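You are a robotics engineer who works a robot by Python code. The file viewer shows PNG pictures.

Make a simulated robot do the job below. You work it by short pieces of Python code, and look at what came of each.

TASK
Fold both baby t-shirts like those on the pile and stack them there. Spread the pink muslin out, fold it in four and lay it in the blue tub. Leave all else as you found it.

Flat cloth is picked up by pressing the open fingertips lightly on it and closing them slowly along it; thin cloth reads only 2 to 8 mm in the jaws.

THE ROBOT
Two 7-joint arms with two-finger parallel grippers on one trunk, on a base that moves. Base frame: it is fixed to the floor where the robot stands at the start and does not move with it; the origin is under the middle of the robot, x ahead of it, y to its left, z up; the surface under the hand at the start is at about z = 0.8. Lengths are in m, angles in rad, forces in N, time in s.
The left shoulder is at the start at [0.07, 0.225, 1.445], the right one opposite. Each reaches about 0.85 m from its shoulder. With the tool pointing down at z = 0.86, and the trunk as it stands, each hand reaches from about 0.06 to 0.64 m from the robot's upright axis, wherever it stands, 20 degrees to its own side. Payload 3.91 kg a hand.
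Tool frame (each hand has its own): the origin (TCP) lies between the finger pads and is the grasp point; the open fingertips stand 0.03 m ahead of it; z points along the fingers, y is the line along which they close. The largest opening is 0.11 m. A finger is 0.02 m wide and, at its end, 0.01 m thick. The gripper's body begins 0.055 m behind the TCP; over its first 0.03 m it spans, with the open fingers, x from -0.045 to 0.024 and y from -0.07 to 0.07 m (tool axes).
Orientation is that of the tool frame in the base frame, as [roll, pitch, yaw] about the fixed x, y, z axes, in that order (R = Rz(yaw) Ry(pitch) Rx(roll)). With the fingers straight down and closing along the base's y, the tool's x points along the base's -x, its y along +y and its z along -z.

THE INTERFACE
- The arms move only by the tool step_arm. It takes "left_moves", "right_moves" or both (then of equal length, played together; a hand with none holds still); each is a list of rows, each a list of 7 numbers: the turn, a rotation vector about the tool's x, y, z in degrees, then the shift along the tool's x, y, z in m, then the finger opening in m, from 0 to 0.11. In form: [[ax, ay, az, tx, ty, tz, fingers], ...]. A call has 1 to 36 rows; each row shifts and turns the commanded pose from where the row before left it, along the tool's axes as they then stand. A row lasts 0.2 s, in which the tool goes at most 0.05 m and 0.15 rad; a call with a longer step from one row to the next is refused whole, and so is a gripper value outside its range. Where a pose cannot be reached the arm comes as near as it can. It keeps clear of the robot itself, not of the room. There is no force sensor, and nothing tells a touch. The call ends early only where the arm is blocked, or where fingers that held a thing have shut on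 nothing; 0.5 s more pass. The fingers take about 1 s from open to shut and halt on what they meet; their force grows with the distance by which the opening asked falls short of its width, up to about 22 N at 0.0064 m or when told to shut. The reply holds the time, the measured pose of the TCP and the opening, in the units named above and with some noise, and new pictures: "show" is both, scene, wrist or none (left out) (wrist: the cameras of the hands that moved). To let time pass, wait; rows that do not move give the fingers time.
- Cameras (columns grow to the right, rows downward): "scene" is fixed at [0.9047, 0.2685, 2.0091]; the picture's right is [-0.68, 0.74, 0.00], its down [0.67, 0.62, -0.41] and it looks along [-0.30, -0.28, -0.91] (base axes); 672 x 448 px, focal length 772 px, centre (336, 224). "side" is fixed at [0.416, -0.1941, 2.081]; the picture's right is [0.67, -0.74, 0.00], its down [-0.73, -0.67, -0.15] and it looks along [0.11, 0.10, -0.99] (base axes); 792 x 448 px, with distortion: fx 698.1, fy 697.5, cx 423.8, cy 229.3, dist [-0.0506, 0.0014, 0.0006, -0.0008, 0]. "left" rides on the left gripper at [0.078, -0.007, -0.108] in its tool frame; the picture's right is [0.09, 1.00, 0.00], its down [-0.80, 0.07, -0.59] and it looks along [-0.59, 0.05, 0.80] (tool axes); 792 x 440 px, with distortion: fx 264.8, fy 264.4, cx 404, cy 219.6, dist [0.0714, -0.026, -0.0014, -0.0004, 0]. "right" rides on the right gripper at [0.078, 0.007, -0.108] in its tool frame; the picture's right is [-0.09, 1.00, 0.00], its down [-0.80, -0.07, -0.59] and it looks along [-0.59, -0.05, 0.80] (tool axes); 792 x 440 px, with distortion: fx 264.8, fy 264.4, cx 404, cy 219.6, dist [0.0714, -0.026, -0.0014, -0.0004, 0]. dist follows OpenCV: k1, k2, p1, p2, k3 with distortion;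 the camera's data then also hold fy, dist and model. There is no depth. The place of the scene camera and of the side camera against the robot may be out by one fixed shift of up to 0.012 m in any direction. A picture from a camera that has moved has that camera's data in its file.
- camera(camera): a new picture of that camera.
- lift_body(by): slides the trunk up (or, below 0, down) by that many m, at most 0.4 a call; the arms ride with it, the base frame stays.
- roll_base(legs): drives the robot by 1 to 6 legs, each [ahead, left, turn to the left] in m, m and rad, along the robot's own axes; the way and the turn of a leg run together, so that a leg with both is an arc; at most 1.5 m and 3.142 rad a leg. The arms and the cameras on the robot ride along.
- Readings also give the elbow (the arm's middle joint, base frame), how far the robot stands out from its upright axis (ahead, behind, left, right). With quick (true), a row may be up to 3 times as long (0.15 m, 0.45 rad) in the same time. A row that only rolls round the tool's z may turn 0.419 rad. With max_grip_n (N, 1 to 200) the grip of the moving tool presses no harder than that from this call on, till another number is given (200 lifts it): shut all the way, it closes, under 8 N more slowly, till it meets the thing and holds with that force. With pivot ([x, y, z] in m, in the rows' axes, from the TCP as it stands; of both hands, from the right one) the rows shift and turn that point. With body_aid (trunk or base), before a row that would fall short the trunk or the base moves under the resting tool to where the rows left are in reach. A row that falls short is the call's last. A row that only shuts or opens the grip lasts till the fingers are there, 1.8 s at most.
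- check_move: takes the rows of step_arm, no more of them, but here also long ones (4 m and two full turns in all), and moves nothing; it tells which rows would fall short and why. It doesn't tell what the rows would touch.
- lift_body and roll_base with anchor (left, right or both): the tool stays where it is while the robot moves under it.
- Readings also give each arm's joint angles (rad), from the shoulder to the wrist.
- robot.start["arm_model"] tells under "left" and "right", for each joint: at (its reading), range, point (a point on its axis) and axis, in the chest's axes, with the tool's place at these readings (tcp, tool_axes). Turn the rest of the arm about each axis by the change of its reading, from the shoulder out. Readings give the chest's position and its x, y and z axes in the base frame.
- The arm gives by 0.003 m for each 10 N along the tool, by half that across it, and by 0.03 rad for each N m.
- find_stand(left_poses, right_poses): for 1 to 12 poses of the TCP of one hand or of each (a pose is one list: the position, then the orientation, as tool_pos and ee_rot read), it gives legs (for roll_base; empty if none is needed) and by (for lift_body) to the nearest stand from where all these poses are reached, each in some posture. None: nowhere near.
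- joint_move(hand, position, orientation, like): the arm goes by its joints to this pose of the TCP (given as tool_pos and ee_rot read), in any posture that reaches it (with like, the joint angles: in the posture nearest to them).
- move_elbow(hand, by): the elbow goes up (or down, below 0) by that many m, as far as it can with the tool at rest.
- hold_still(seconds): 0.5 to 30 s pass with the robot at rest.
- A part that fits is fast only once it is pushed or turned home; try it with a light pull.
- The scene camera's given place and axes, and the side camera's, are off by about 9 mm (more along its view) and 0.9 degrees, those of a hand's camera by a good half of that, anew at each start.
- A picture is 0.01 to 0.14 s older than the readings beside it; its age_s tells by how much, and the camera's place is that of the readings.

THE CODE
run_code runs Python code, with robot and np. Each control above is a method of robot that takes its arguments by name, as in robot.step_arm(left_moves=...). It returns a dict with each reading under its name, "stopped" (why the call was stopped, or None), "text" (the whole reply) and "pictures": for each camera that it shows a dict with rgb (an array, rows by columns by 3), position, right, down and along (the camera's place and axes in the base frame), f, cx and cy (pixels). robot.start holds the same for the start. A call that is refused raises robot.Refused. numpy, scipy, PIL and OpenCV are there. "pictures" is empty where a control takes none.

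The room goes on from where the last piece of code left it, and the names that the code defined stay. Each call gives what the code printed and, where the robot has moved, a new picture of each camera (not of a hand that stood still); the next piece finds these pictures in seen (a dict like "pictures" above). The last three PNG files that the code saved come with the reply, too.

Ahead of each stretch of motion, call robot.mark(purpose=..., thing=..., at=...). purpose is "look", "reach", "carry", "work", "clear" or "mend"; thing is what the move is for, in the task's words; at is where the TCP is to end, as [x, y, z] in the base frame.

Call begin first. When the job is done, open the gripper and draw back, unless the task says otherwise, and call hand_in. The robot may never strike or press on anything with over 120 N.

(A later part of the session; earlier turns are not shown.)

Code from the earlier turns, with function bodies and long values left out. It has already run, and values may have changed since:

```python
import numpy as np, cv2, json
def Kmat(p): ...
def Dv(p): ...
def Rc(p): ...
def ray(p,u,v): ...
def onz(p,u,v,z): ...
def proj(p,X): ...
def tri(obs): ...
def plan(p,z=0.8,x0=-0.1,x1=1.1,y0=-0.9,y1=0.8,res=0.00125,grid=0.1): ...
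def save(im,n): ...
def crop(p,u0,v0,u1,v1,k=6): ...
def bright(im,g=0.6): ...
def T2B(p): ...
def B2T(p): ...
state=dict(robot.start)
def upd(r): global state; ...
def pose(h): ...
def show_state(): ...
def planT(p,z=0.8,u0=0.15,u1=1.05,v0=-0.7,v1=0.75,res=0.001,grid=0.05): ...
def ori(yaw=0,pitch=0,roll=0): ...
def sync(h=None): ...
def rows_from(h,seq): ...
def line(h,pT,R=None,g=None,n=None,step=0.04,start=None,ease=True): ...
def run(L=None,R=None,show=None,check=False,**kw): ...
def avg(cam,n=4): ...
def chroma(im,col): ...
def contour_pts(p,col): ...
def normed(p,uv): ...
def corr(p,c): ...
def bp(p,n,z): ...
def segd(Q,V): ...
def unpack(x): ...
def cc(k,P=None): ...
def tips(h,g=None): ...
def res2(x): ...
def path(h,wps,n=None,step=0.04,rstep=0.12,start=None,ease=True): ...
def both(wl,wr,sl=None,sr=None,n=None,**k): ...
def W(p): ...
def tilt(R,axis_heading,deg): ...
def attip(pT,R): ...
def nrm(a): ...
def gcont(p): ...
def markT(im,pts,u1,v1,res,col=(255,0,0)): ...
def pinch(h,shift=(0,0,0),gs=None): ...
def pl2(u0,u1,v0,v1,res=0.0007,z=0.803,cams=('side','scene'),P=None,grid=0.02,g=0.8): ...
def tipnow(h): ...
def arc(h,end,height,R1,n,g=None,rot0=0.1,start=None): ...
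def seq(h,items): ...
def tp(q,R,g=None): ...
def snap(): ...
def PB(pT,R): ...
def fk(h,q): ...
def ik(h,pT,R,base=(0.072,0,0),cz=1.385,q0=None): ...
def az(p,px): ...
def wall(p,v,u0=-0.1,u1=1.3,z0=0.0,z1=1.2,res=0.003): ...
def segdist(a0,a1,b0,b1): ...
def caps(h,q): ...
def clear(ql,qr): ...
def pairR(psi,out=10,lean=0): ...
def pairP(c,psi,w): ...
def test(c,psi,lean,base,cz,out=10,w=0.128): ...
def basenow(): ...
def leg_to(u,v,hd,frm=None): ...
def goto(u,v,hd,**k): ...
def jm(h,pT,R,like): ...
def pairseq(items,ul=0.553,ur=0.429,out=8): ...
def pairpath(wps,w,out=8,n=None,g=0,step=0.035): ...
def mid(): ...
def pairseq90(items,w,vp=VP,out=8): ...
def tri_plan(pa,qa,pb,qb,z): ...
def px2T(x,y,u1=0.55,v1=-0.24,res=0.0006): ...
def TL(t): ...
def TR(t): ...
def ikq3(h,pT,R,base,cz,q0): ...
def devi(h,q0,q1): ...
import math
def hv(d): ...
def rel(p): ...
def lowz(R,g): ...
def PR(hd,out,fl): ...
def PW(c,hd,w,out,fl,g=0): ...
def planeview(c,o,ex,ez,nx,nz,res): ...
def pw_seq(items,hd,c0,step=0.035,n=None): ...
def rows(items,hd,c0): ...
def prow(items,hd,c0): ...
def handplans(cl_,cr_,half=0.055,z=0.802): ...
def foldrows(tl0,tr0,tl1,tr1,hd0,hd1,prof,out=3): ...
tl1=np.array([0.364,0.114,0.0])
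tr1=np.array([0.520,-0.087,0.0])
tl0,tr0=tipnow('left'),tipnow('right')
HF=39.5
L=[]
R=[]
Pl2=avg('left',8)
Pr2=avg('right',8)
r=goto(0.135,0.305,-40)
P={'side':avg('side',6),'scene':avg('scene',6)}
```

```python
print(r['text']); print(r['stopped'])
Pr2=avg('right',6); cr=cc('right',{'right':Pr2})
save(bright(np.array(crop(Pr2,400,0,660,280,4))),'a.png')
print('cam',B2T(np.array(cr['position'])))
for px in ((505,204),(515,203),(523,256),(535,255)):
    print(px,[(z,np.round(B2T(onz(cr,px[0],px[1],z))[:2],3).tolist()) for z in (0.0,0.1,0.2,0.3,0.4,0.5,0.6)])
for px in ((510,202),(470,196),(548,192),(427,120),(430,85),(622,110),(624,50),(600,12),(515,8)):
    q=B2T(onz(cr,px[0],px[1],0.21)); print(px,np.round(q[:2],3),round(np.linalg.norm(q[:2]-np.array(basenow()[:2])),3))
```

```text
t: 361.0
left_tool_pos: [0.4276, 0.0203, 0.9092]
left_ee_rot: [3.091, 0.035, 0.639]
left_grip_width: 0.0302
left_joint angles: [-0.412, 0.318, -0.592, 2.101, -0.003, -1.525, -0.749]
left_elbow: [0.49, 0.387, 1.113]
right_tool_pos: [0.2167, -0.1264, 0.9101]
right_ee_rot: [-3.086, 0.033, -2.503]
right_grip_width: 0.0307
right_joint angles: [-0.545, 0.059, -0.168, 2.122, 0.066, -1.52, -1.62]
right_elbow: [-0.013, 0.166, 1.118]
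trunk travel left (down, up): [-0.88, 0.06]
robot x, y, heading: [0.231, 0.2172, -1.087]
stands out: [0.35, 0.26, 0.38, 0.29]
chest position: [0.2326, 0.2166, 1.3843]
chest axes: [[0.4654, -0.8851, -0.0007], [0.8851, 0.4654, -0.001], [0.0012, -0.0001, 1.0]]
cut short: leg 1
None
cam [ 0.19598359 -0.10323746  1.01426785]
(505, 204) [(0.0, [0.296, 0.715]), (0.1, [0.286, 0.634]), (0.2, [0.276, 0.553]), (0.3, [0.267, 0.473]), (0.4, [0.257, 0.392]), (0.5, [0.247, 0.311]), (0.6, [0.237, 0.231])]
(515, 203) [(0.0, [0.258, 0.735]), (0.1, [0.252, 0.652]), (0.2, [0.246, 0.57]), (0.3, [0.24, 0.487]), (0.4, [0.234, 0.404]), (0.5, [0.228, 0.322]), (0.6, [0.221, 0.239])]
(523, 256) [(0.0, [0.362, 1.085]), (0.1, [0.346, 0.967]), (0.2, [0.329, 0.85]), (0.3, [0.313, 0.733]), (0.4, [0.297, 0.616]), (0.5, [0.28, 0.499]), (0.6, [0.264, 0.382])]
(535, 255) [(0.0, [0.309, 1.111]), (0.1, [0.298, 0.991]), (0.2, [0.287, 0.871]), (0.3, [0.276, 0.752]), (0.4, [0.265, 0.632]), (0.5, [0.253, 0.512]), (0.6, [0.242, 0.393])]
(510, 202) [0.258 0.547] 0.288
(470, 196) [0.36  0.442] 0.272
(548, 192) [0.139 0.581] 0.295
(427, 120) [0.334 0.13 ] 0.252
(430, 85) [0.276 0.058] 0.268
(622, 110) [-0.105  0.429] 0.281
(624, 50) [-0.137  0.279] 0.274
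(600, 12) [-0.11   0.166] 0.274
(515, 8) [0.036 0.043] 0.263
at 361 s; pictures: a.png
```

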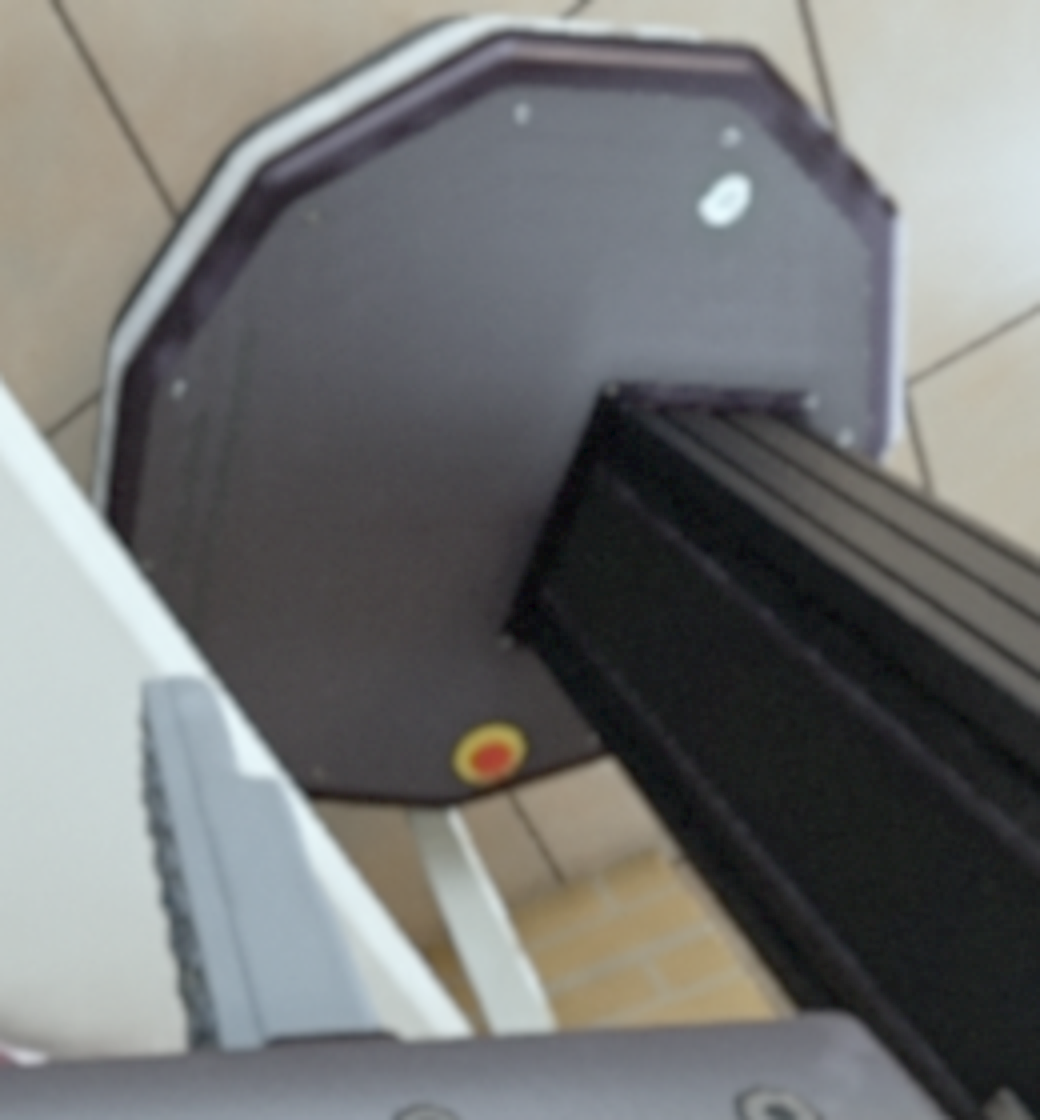

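```python
O=np.array([0.50,-0.068,0]); m_=hv(129.8); n_=hv(219.8)
def ts(t,s,z): return O+t*m_+s*n_+np.array([0,0,z])
Rp=ori(-5)
wr=[tp(np.array([0.45,-0.10,0.87]),ori(15),0.008),tp(ts(-0.062,-0.036,0.835),Rp,0.008),tp(ts(-0.06,-0.035,0.8085),Rp,0.008)]
wl=[tp(np.array([0.50,0.16,0.88]),PR(-50,6,0)[0],0.03),tp(np.array([0.55,0.15,0.88]),PR(-50,6,0)[0],0.034),tp(np.array([0.565,0.14,0.88]),PR(-50,6,0)[0],0.034)]
L,R=both(wl,wr)
pl_=[(-0.048,-0.030,0.8085),(-0.035,-0.023,0.8085),(-0.02,-0.016,0.8085),(-0.005,-0.012,0.808),(0.012,-0.0105,0.8075),(0.03,-0.010,0.807),(0.05,-0.010,0.807),(0.07,-0.010,0.807)]
R2=[(T2B(attip(ts(*x),Rp)),Rp,0.008) for x in pl_]
R3=[(T2B(attip(ts(t,-0.01,0.807),Rp)),Rp,0.008) for t in (0.11,0.15,0.19,0.23,0.27)]
r=run(L+[L[-1]]*(len(R2)+len(R3)),R+R2+R3,check=True)
if 'short' not in r['text']:
    robot.mark(purpose='mend',thing='pink muslin',at=W(ts(0.07,-0.01,0.837)))
    r=run(L+[L[-1]]*len(R2),R+R2); show_state()
    P={'side':avg('side',4),'scene':avg('scene',4)}
    save(pl2(0.28,0.66,-0.16,0.22,0.0005,0.804,P=P,grid=0.02),'a.png')
```

```text
every row is in reach
left err mm [ 0.4 -0.9  0.2] deg 0.1 g 0.0334
right err mm [-0.2 -0.9 -0. ] deg 0.1 g 0.0086
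left T [0.5678 0.1411 0.91  ] z [-0.08 -0.07 -0.99] y [ 0.64 -0.77 -0.  ] g 0.0334 elbowT [0.31 0.38 1.09] [-0.093, -0.14, 0.063, 1.759, -0.284, -1.684, -1.518]
right T [ 0.4627 -0.0087  0.837 ] z [ 0. -0. -1.] y [ 0.09  1.   -0.  ] g 0.0086 elbowT [0.11 0.05 1.09] [0.168, -0.059, -0.517, 1.272, -0.232, -1.438, 0.122]
t 366.7 baseT [0.136 0.286 0.   ] -0.715 chest z 1.3845 stopped None
at 367 s; pictures: scene, right, left, side, a.png
```

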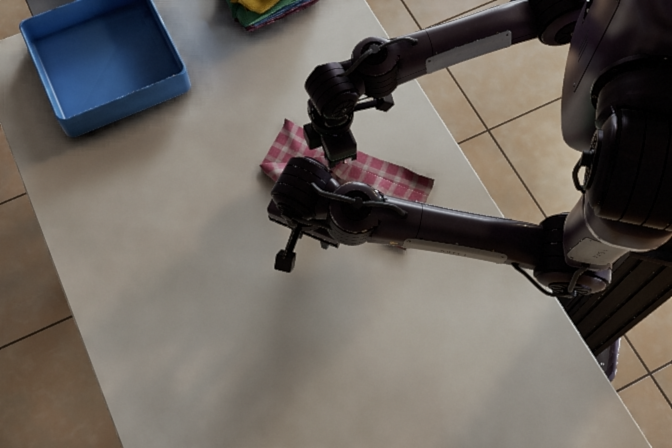

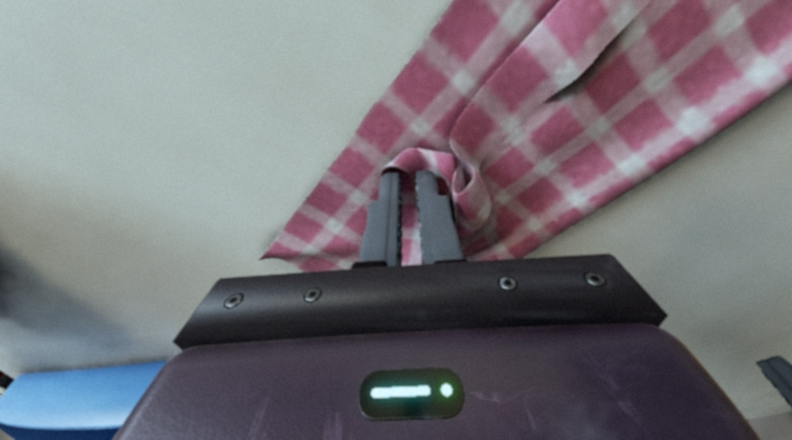

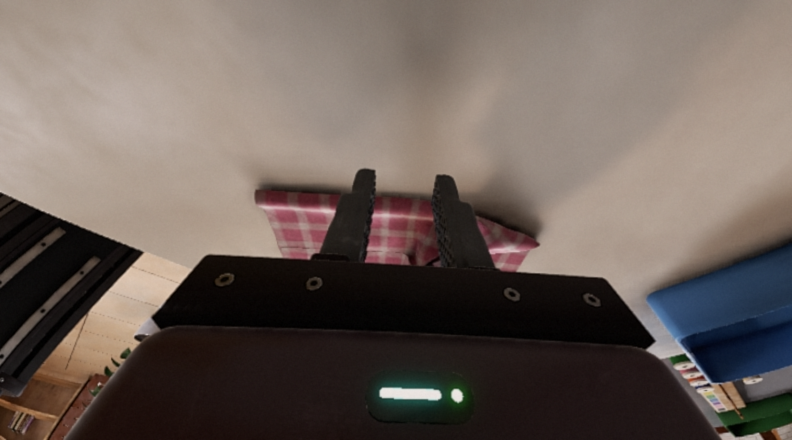

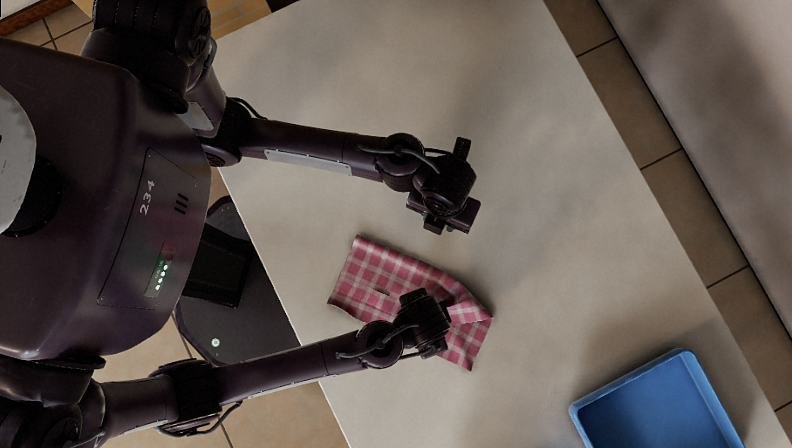

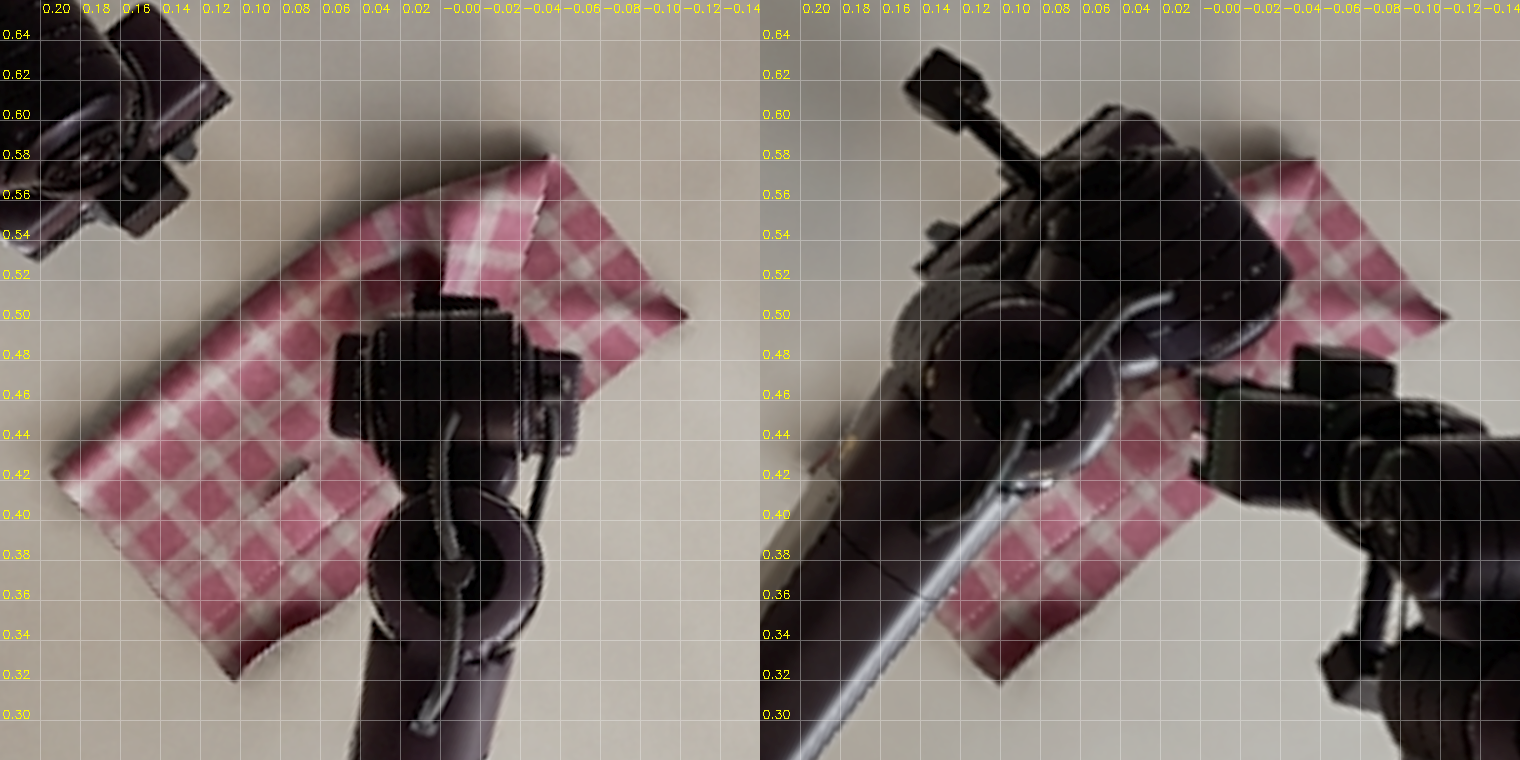

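```python
a=crop(avg('right',4),340,60,560,270,4)
t=tipnow('right')
R=path('right',[tp(t+0.012*hv(-20)+[0,0,0.004],Rp,0.012),tp(t+0.035*hv(-50)+[0,0,0.05],ori(10),0.02),tp(np.array([0.475,-0.10,0.89]),ori(30),0.03)],step=0.03)
r=run(None,R,check=True)
if 'short' not in r['text']:
    robot.mark(purpose='mend',thing='pink muslin',at=W([0.475,-0.10,0.92]))
    r=run(None,R); show_state()
    P={'side':avg('side',5),'scene':avg('scene',5)}
    save(pl2(0.28,0.66,-0.16,0.22,0.0005,0.804,P=P,grid=0.02),'a.png')
    save(a,'b.png')
```

```text
every row is in reach
right err mm [ 0.1 -0.9 -0.3] deg 0.3 g 0.0298
left T [0.5673 0.1413 0.9102] z [-0.08 -0.07 -0.99] y [ 0.64 -0.77 -0.  ] g 0.0334 elbowT [0.3  0.38 1.09] [-0.094, -0.14, 0.063, 1.763, -0.284, -1.684, -1.518]
right T [ 0.4751 -0.1009  0.9197] z [-0.  0. -1.] y [-0.5   0.86  0.  ] g 0.0298 elbowT [0.15 0.03 1.11] [0.302, -0.113, -0.187, 1.318, -0.632, -1.651, -0.398]
t 368.7 baseT [0.136 0.286 0.   ] -0.715 chest z 1.3845 stopped None
at 369 s; pictures: scene, right, side, a.png, b.png
```

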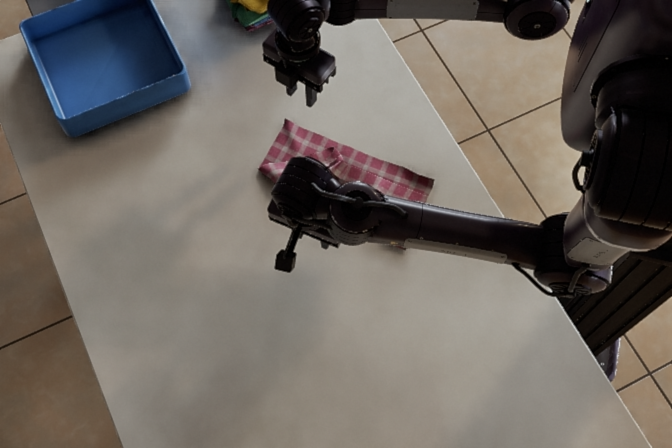

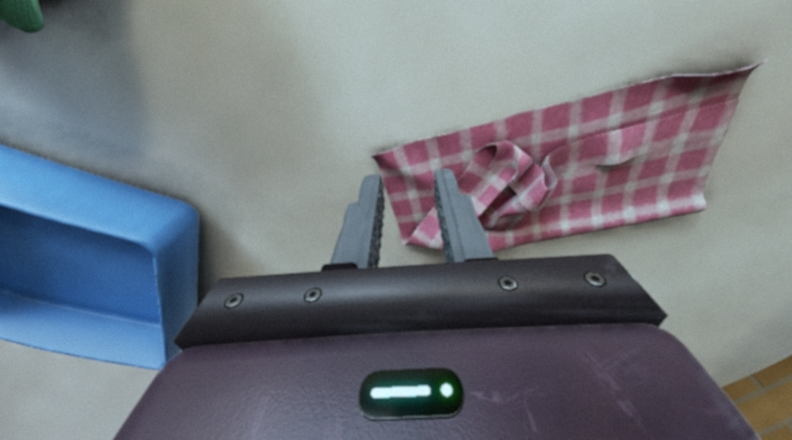

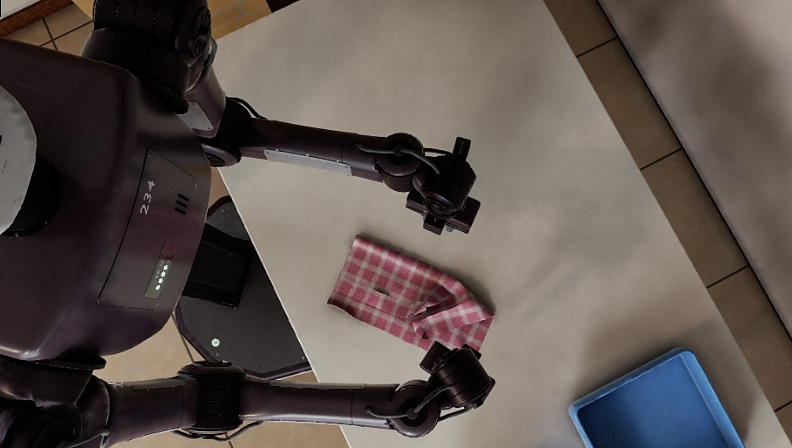

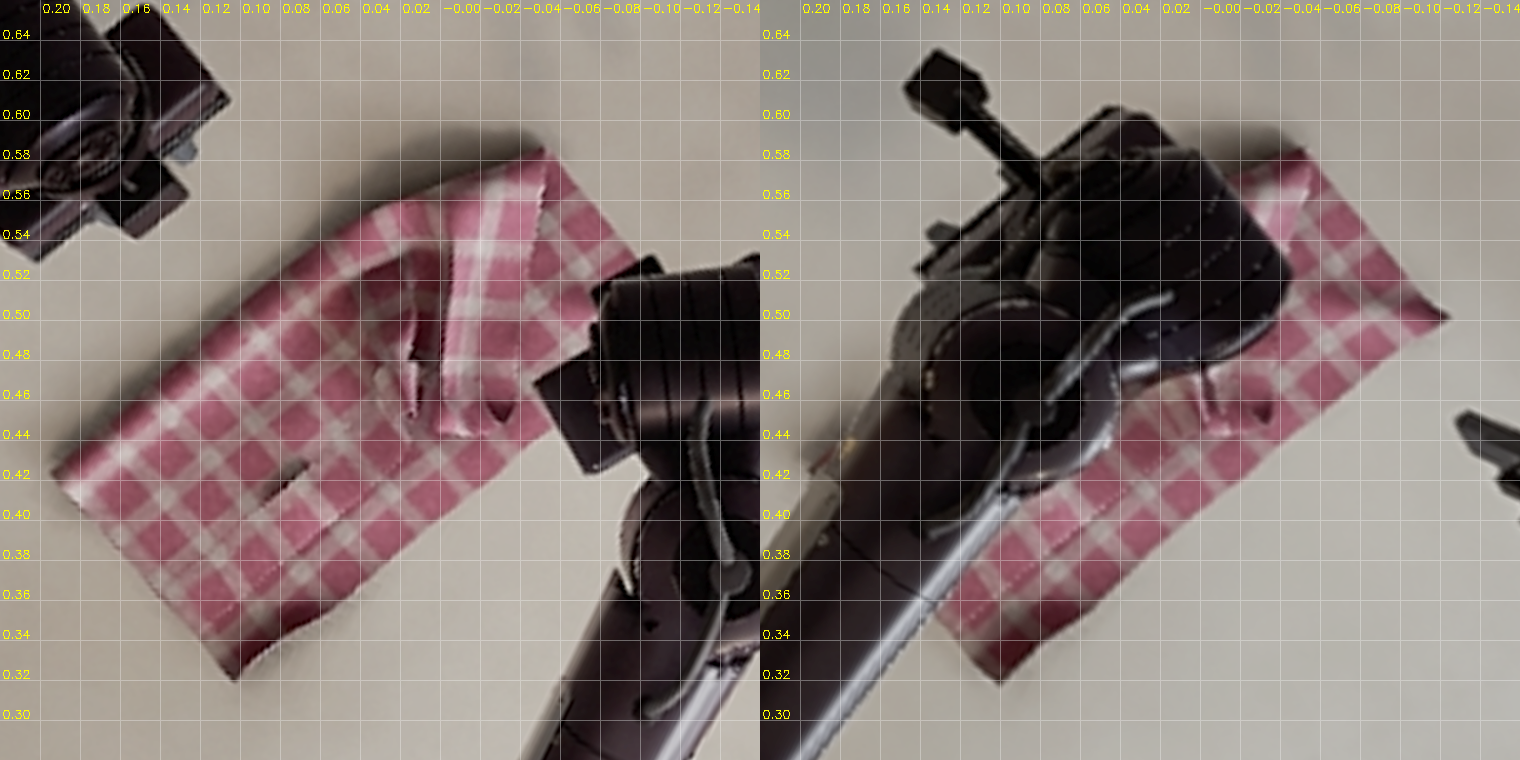

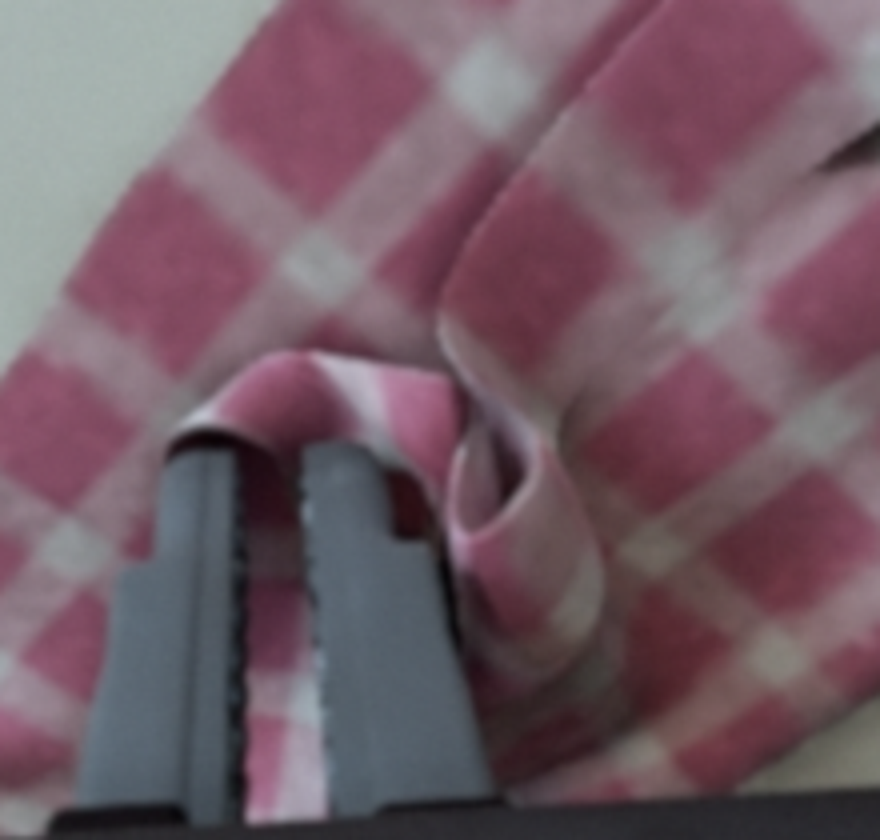

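```python
robot.mark(purpose='mend',thing='pink muslin',at=W([0.42,0.0,0.85]))
r=goto(0.135,-0.115,32); show_state(); print(r['text'][-40:])
cB=np.array([0.320,0.103,0.8]); cA=np.array([0.503,-0.123,0.8]); HF=39
Rl=PR(HF,6,4)[0]; Rr_=PR(HF,8,0)[1]
gl=cB+0.016*hv(HF-90)+0.009*hv(HF); gl[2]=0.7995+lowz(Rl,0.026)
gr=cA+0.020*hv(HF+90)+0.019*hv(HF); gr[2]=0.799+lowz(Rr_,0.032)
L,R=both([tp(gl+[0.015,0.015,0.055],Rl,0.026),tp(gl+[0,0,0.022],Rl,0.026)],[tp(gr+[0.015,0.015,0.055],Rr_,0.032),tp(gr+[0,0,0.022],Rr_,0.032)])
r=run(L+[(T2B(attip(gl,Rl)),Rl,0.026)],R+[(T2B(attip(gr,Rr_)),Rr_,0.032)],check=True)
if 'short' not in r['text']:
    r=run(L,R); show_state()
    save(handplans(gl,gr,half=0.05),'a.png')
    Pl2=avg('left',4); Pr2=avg('right',4)
    save(np.hstack([np.array(crop(Pl2,330,100,500,260,5)),np.array(crop(Pr2,310,100,480,260,5))]),'b.png')
```

```text
base [ 0.139 -0.129  0.59 ] None
left T [0.393  0.2481 0.91  ] z [ 0.04 -0.09 -0.99] y [0.91 0.42 0.  ] g 0.0334 elbowT [0.09 0.06 1.09] [-0.094, -0.14, 0.063, 1.763, -0.284, -1.684, -1.518]
right T [0.6023 0.0952 0.9199] z [-0. -0. -1.] y [-0.97 -0.26  0.  ] g 0.0298 elbowT [ 0.39 -0.19  1.11] [0.302, -0.113, -0.188, 1.319, -0.632, -1.653, -0.398]
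t 372.5 baseT [ 0.139 -0.129  0.   ] 0.59 chest z 1.3845 stopped None
 [0.0029, 0.0016, 1.0]]
cut short: leg 1
right hand would fall short: row 7, 8 (row 7: the arm would meet the robot's body; short by 0.02 m and 0.0 rad; another posture of the arm reaches the last pose; with body_aid the robot looks for a place from which the rows are in reach)
at 372 s; pictures: scene, right, left, side
```

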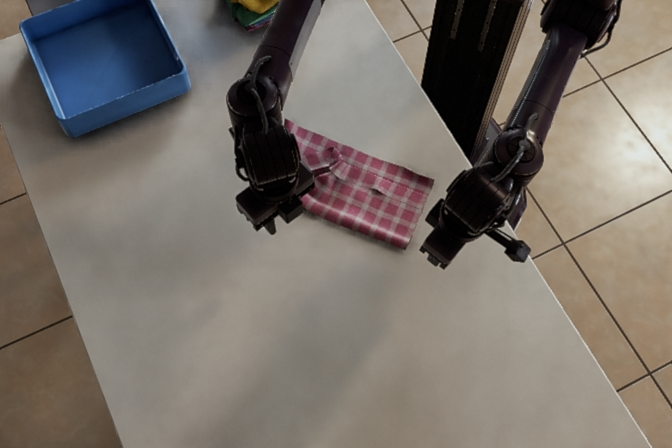

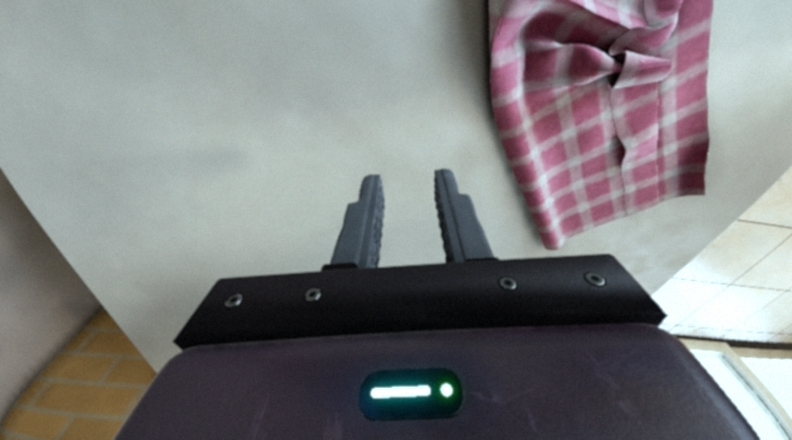

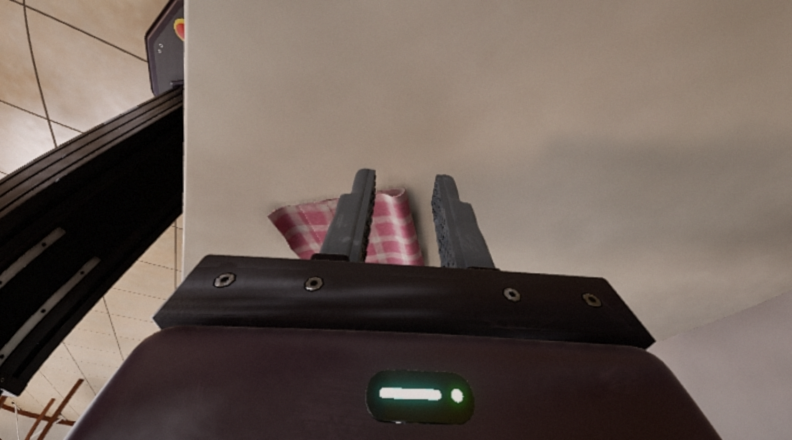

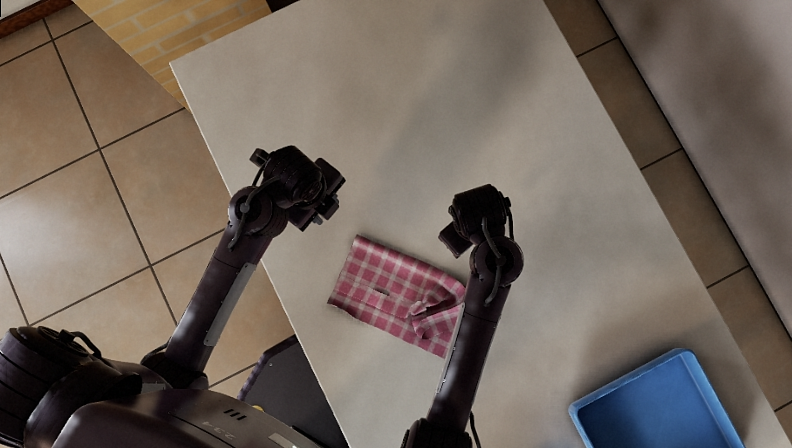

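```python
done=False
for o1,f1,dv in ((0,0,0),(0,6,0),(-4,0,0),(0,0,-0.03),(4,0,-0.04),(0,-6,0)):
    L,R=both([tp(gl+[0.03,0.06,0.065],PR(HF-5,6,2)[0],0.026),tp(gl+[0,0,0.022],Rl,0.026)],[tp(gr+[0.03,0.04+dv,0.065],PR(HF-8,o1,f1)[1],0.032),tp(gr+[0,0,0.022],Rr_,0.032)])
    r=run(L+[(T2B(attip(gl,Rl)),Rl,0.026)],R+[(T2B(attip(gr,Rr_)),Rr_,0.032)],check=True)
    if 'short' not in r['text']: done=True; break
if done:
    r=run(L,R); show_state()
    save(handplans(gl,gr,half=0.05),'a.png')
    Pl2=avg('left',4); Pr2=avg('right',4)
    save(np.hstack([np.array(crop(Pl2,330,100,500,260,5)),np.array(crop(Pr2,310,100,480,260,5))]),'b.png')
```

```text
every row is in reach
left err mm [ 0.  -0.7 -0.4] deg 0.1 g 0.0264
right err mm [ 0.1 -0.2 -0.5] deg 0.3 g 0.0326
left T [0.3335 0.0966 0.8535] z [ 0.12 -0.04 -0.99] y [0.78 0.63 0.07] g 0.0264 elbowT [-0.04  0.07  1.11] [-0.443, 0.185, -0.457, 1.916, -0.037, -1.323, -0.962]
right T [ 0.5079 -0.0989  0.8516] z [-0.09  0.11 -0.99] y [-0.78 -0.63 -0.  ] g 0.0326 elbowT [ 0.25 -0.3   1.09] [-0.311, -0.084, 0.19, 1.784, -1.037, -1.433, -0.838]
t 374.4 baseT [ 0.14  -0.129  0.   ] 0.59 chest z 1.3845 stopped None
left [[0.3331, 0.0795, 0.8239], [0.3207, 0.095, 0.8218], [0.3535, 0.096, 0.8257], [0.3412, 0.1116, 0.8236]]
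right [[0.5118, -0.0776, 0.8234], [0.5242, -0.093, 0.8205], [0.4864, -0.0981, 0.8233], [0.4989, -0.1135, 0.8204]]
at 374 s; pictures: scene, right, left, side, a.png, b.png
```

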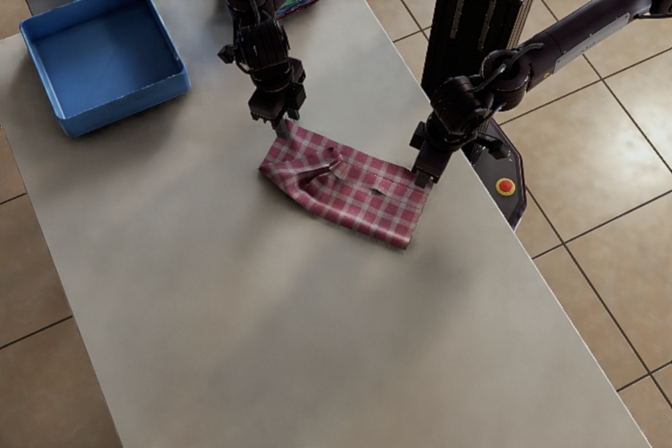

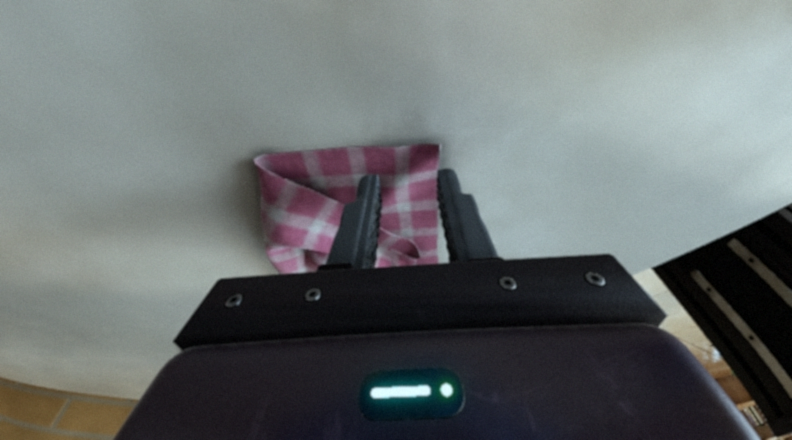

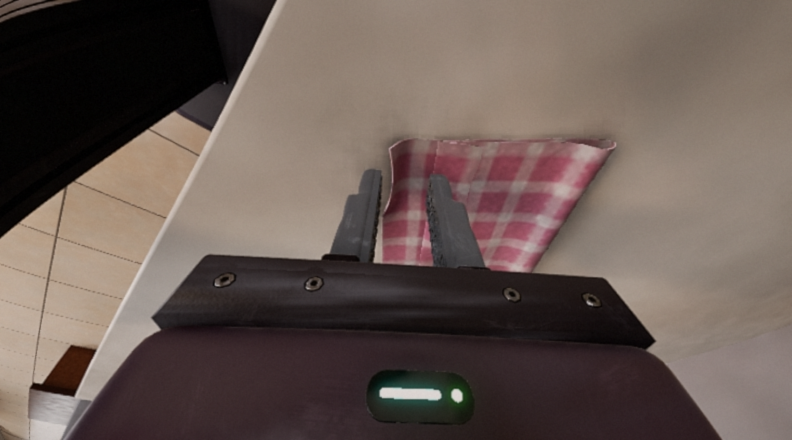

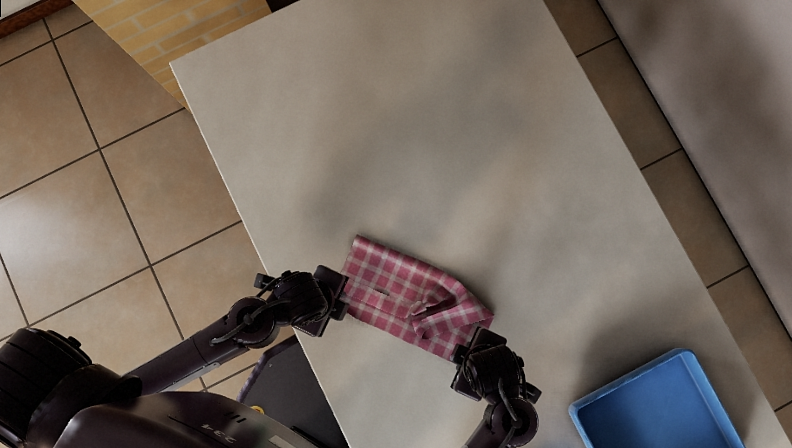

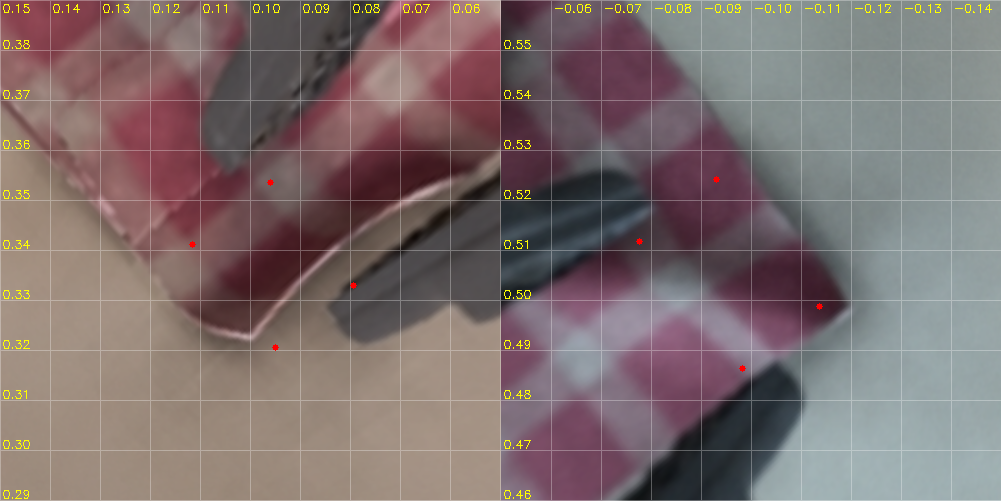

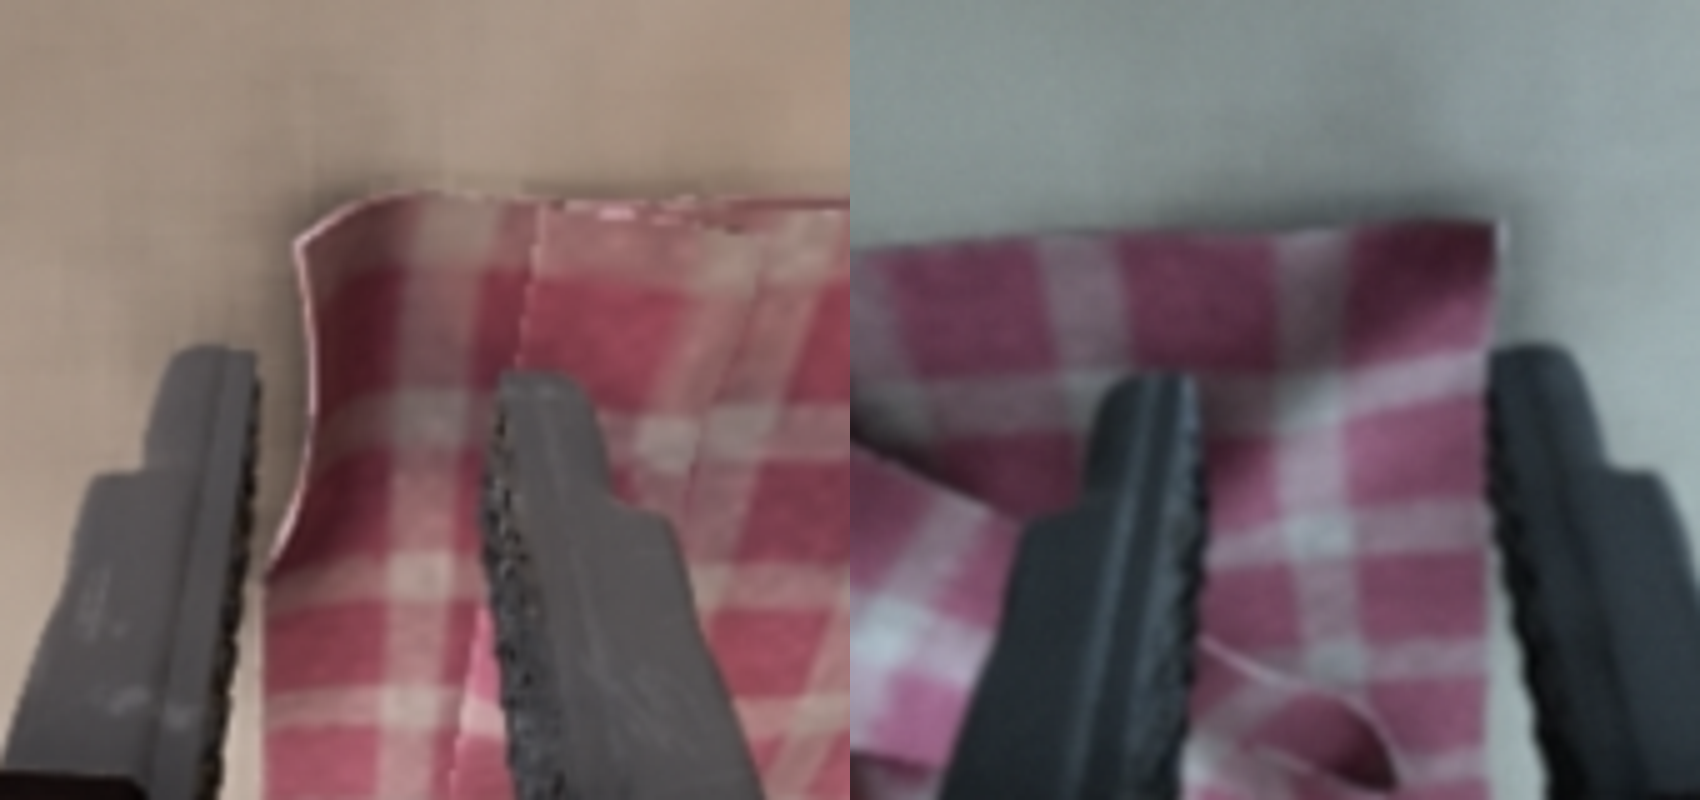

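```python
gl2=gl-0.0005*hv(HF); gr2=gr+0.002*hv(HF+90)+0.001*hv(HF)
robot.mark(purpose='mend',thing='pink muslin',at=W(gl2+[0,0,0.03]))
r=run(line('left',attip(gl2,Rl),Rl,0.026,n=3),line('right',attip(gr2,Rr_),Rr_,0.032,n=3))
print(state['left_grip_width'],state['right_grip_width'],np.round([B2T(x) for x in tips('left')],4).tolist())
if state['left_grip_width']>0.023 and state['right_grip_width']>0.029:
    r=run(pinch('left',0.010*hv(HF),gs=[0.026,0.0215,0.017,0.0125,0,0,0]),pinch('right',0.006*hv(HF),gs=[0.027,0.022,0.017,0.0125,0,0,0])); show_state()
    a=np.hstack([np.array(crop(avg('left',3),330,110,500,250,5)),np.array(crop(avg('right',3),310,110,480,250,5))])
    save(a,'a.png')
    if min(state['left_grip_width'],state['right_grip_width'])>0.001:
        tl0,tr0=tipnow('left'),tipnow('right'); print(tl0,tr0,np.linalg.norm(tl0-tr0))
        L,R=both([tp(tl0+0.008*hv(HF)+[0,0,0.03],Rl,0)],[tp(tr0+0.008*hv(HF)+0.003*hv(HF+90)+[0,0,0.03],PR(HF,5,3)[1],0)],n=3)
        r=run(L,R); print(state['left_grip_width'],state['right_grip_width'])
        save(np.hstack([np.array(crop(avg('left',3),330,110,500,250,5)),np.array(crop(avg('right',3),310,110,480,250,5))]),'b.png')
```

```text
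left err mm [ 0.2 -0.9  0.3] deg 0.1 g 0.0264
right err mm [ 0.8 -0.7  2.1] deg 0.3 g 0.0307
0.0264 0.0307 [[0.3328, 0.0789, 0.8026], [0.3205, 0.0945, 0.8004], [0.3533, 0.0955, 0.8044], [0.341, 0.111, 0.8023]]
left err mm [ 0.6 -1.1  0.2] deg 0.2 g 0.0017
right err mm [-0.2 -0.5  2.1] deg 0.5 g 0.0029
left T [0.3415 0.1022 0.8321] z [ 0.12 -0.03 -0.99] y [0.78 0.63 0.07] g 0.0017 elbowT [-0.03  0.07  1.1 ] [-0.4, 0.162, -0.445, 1.822, -0.052, -1.279, -0.965]
right T [ 0.5117 -0.0933  0.8322] z [-0.08  0.11 -0.99] y [-0.78 -0.63 -0.  ] g 0.0029 elbowT [ 0.27 -0.32  1.09] [-0.288, 0.014, 0.094, 1.709, -0.948, -1.356, -0.81]
t 378.0 baseT [ 0.14  -0.129  0.   ] 0.59 chest z 1.3845 stopped None
[0.34444633 0.10220809 0.80214714] [ 0.50936075 -0.08954046  0.80039173] 0.2529176821753794
left err mm [ 0.8 -1.3  0.3] deg 0.1 g 0.0017
right err mm [ 0.3 -0.7 -0.3] deg 0.3 g 0.0024
0.0017 0.0024
at 379 s; pictures: scene, right, left, side, a.png, b.png
```

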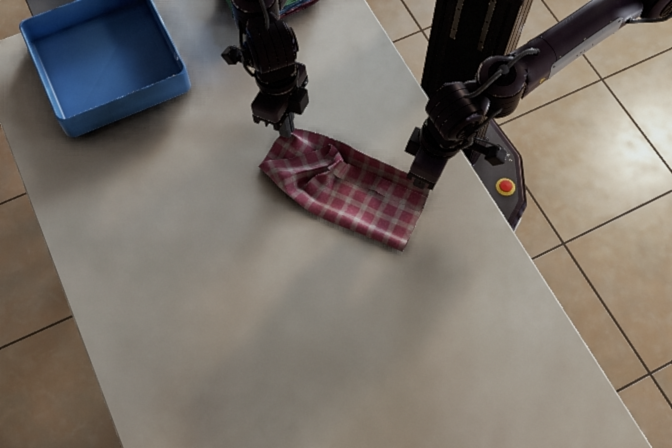

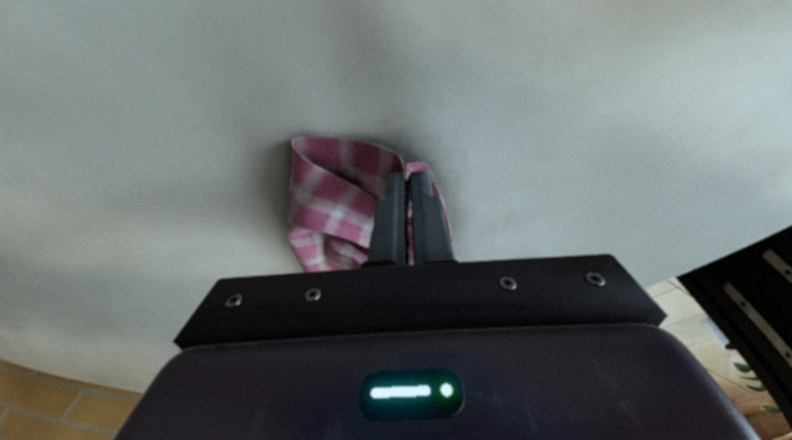

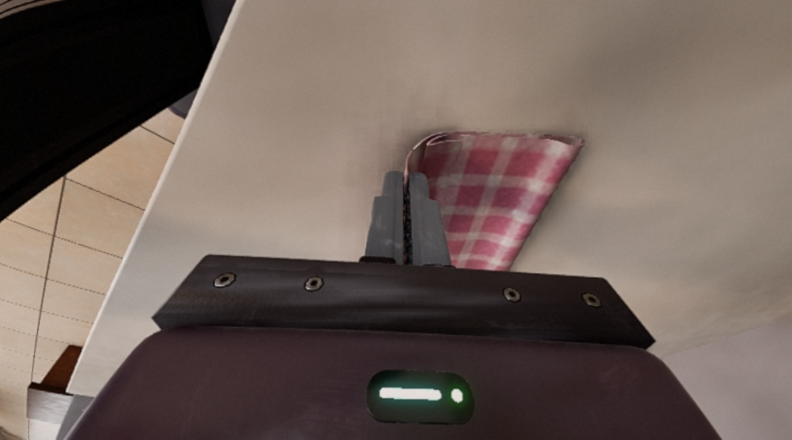

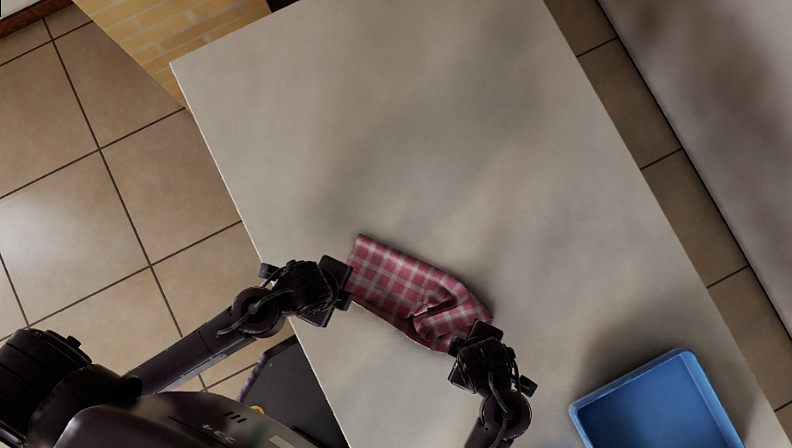

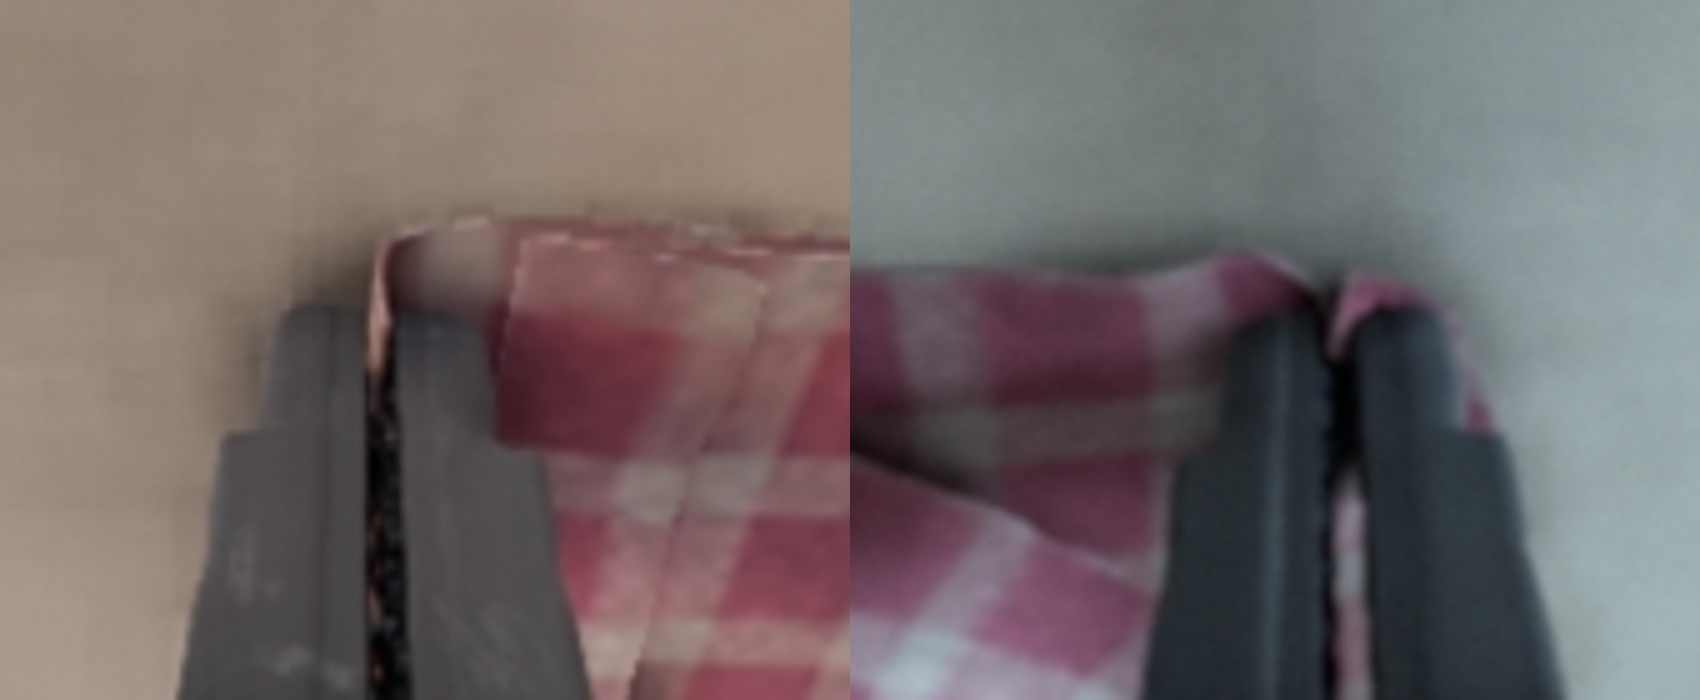

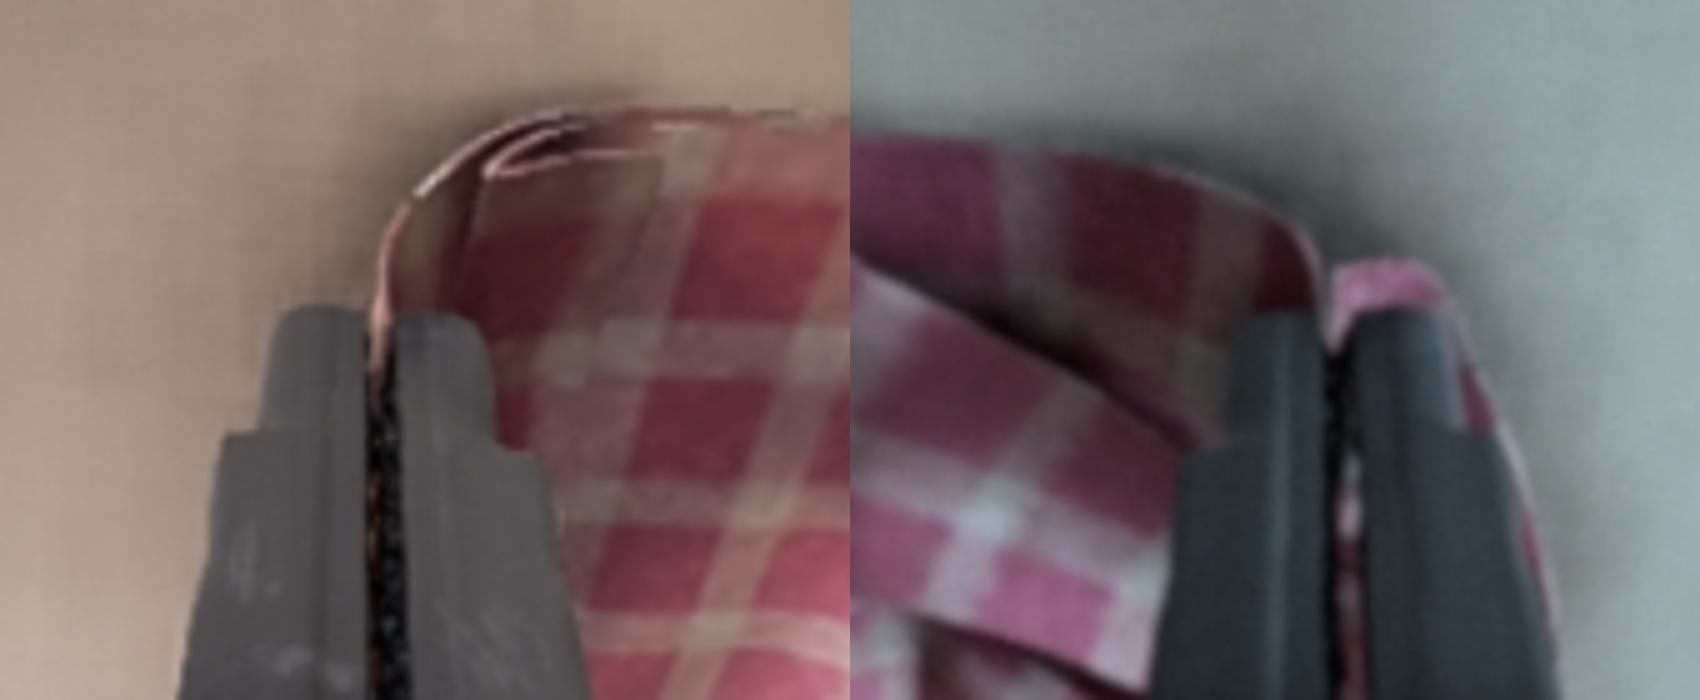

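```python
tl0,tr0=tipnow('left'),tipnow('right'); C0=(tl0+tr0)/2; C0[2]=0
HG=math.degrees(math.atan2(*(tl0-tr0)[1::-1]))-90; WG=np.linalg.norm((tl0-tr0)[:2]); print(C0,HG,WG)
done=False
for out,fl in ((3,25),(0,25),(0,35),(3,40),(0,15)):
    lift=[(0.03,0.89,0.249,4,6,0),(0.07,0.97,0.249,out,fl*0.55,0),(0.10,1.05,0.249,out,fl*0.85,0),(0.12,1.125,0.249,out,fl,0)]
    L,R=pw_seq(lift,HG,C0,step=0.04)
    r=run(L,R,check=True)
    if 'short' not in r['text']: done=True; break
print(out,fl)
if done:
    robot.mark(purpose='mend',thing='pink muslin',at=W(C0+0.12*hv(HG)+[0,0,1.15]))
    r=run(L,R); show_state()
```

```text
[0.43217672 0.0125341  0.        ] 40.717735604313276 0.24991292242044238
every row is in reach
3 25
left err mm [ 1.7 -1.9 -0.4] deg 0.2 g 0.0017
right err mm [ 0.1 -0.5 -0.4] deg 0.3 g 0.0022
left T [0.433  0.1762 1.1518] z [ 0.35  0.24 -0.91] y [0.69 0.59 0.42] g 0.0017 elbowT [0.09 0.16 1.09] [0.108, 0.182, -0.518, 2.346, -0.038, -1.972, -0.88]
right T [ 0.5959 -0.0135  1.1518] z [ 0.28  0.32 -0.91] y [-0.69 -0.59 -0.42] g 0.0022 elbowT [ 0.32 -0.24  1.09] [0.003, -0.11, -0.112, 2.332, -0.117, -1.915, -1.515]
t 382.9 baseT [ 0.14  -0.129  0.   ] 0.59 chest z 1.385 stopped None
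at 383 s; pictures: scene, right, left, side
```

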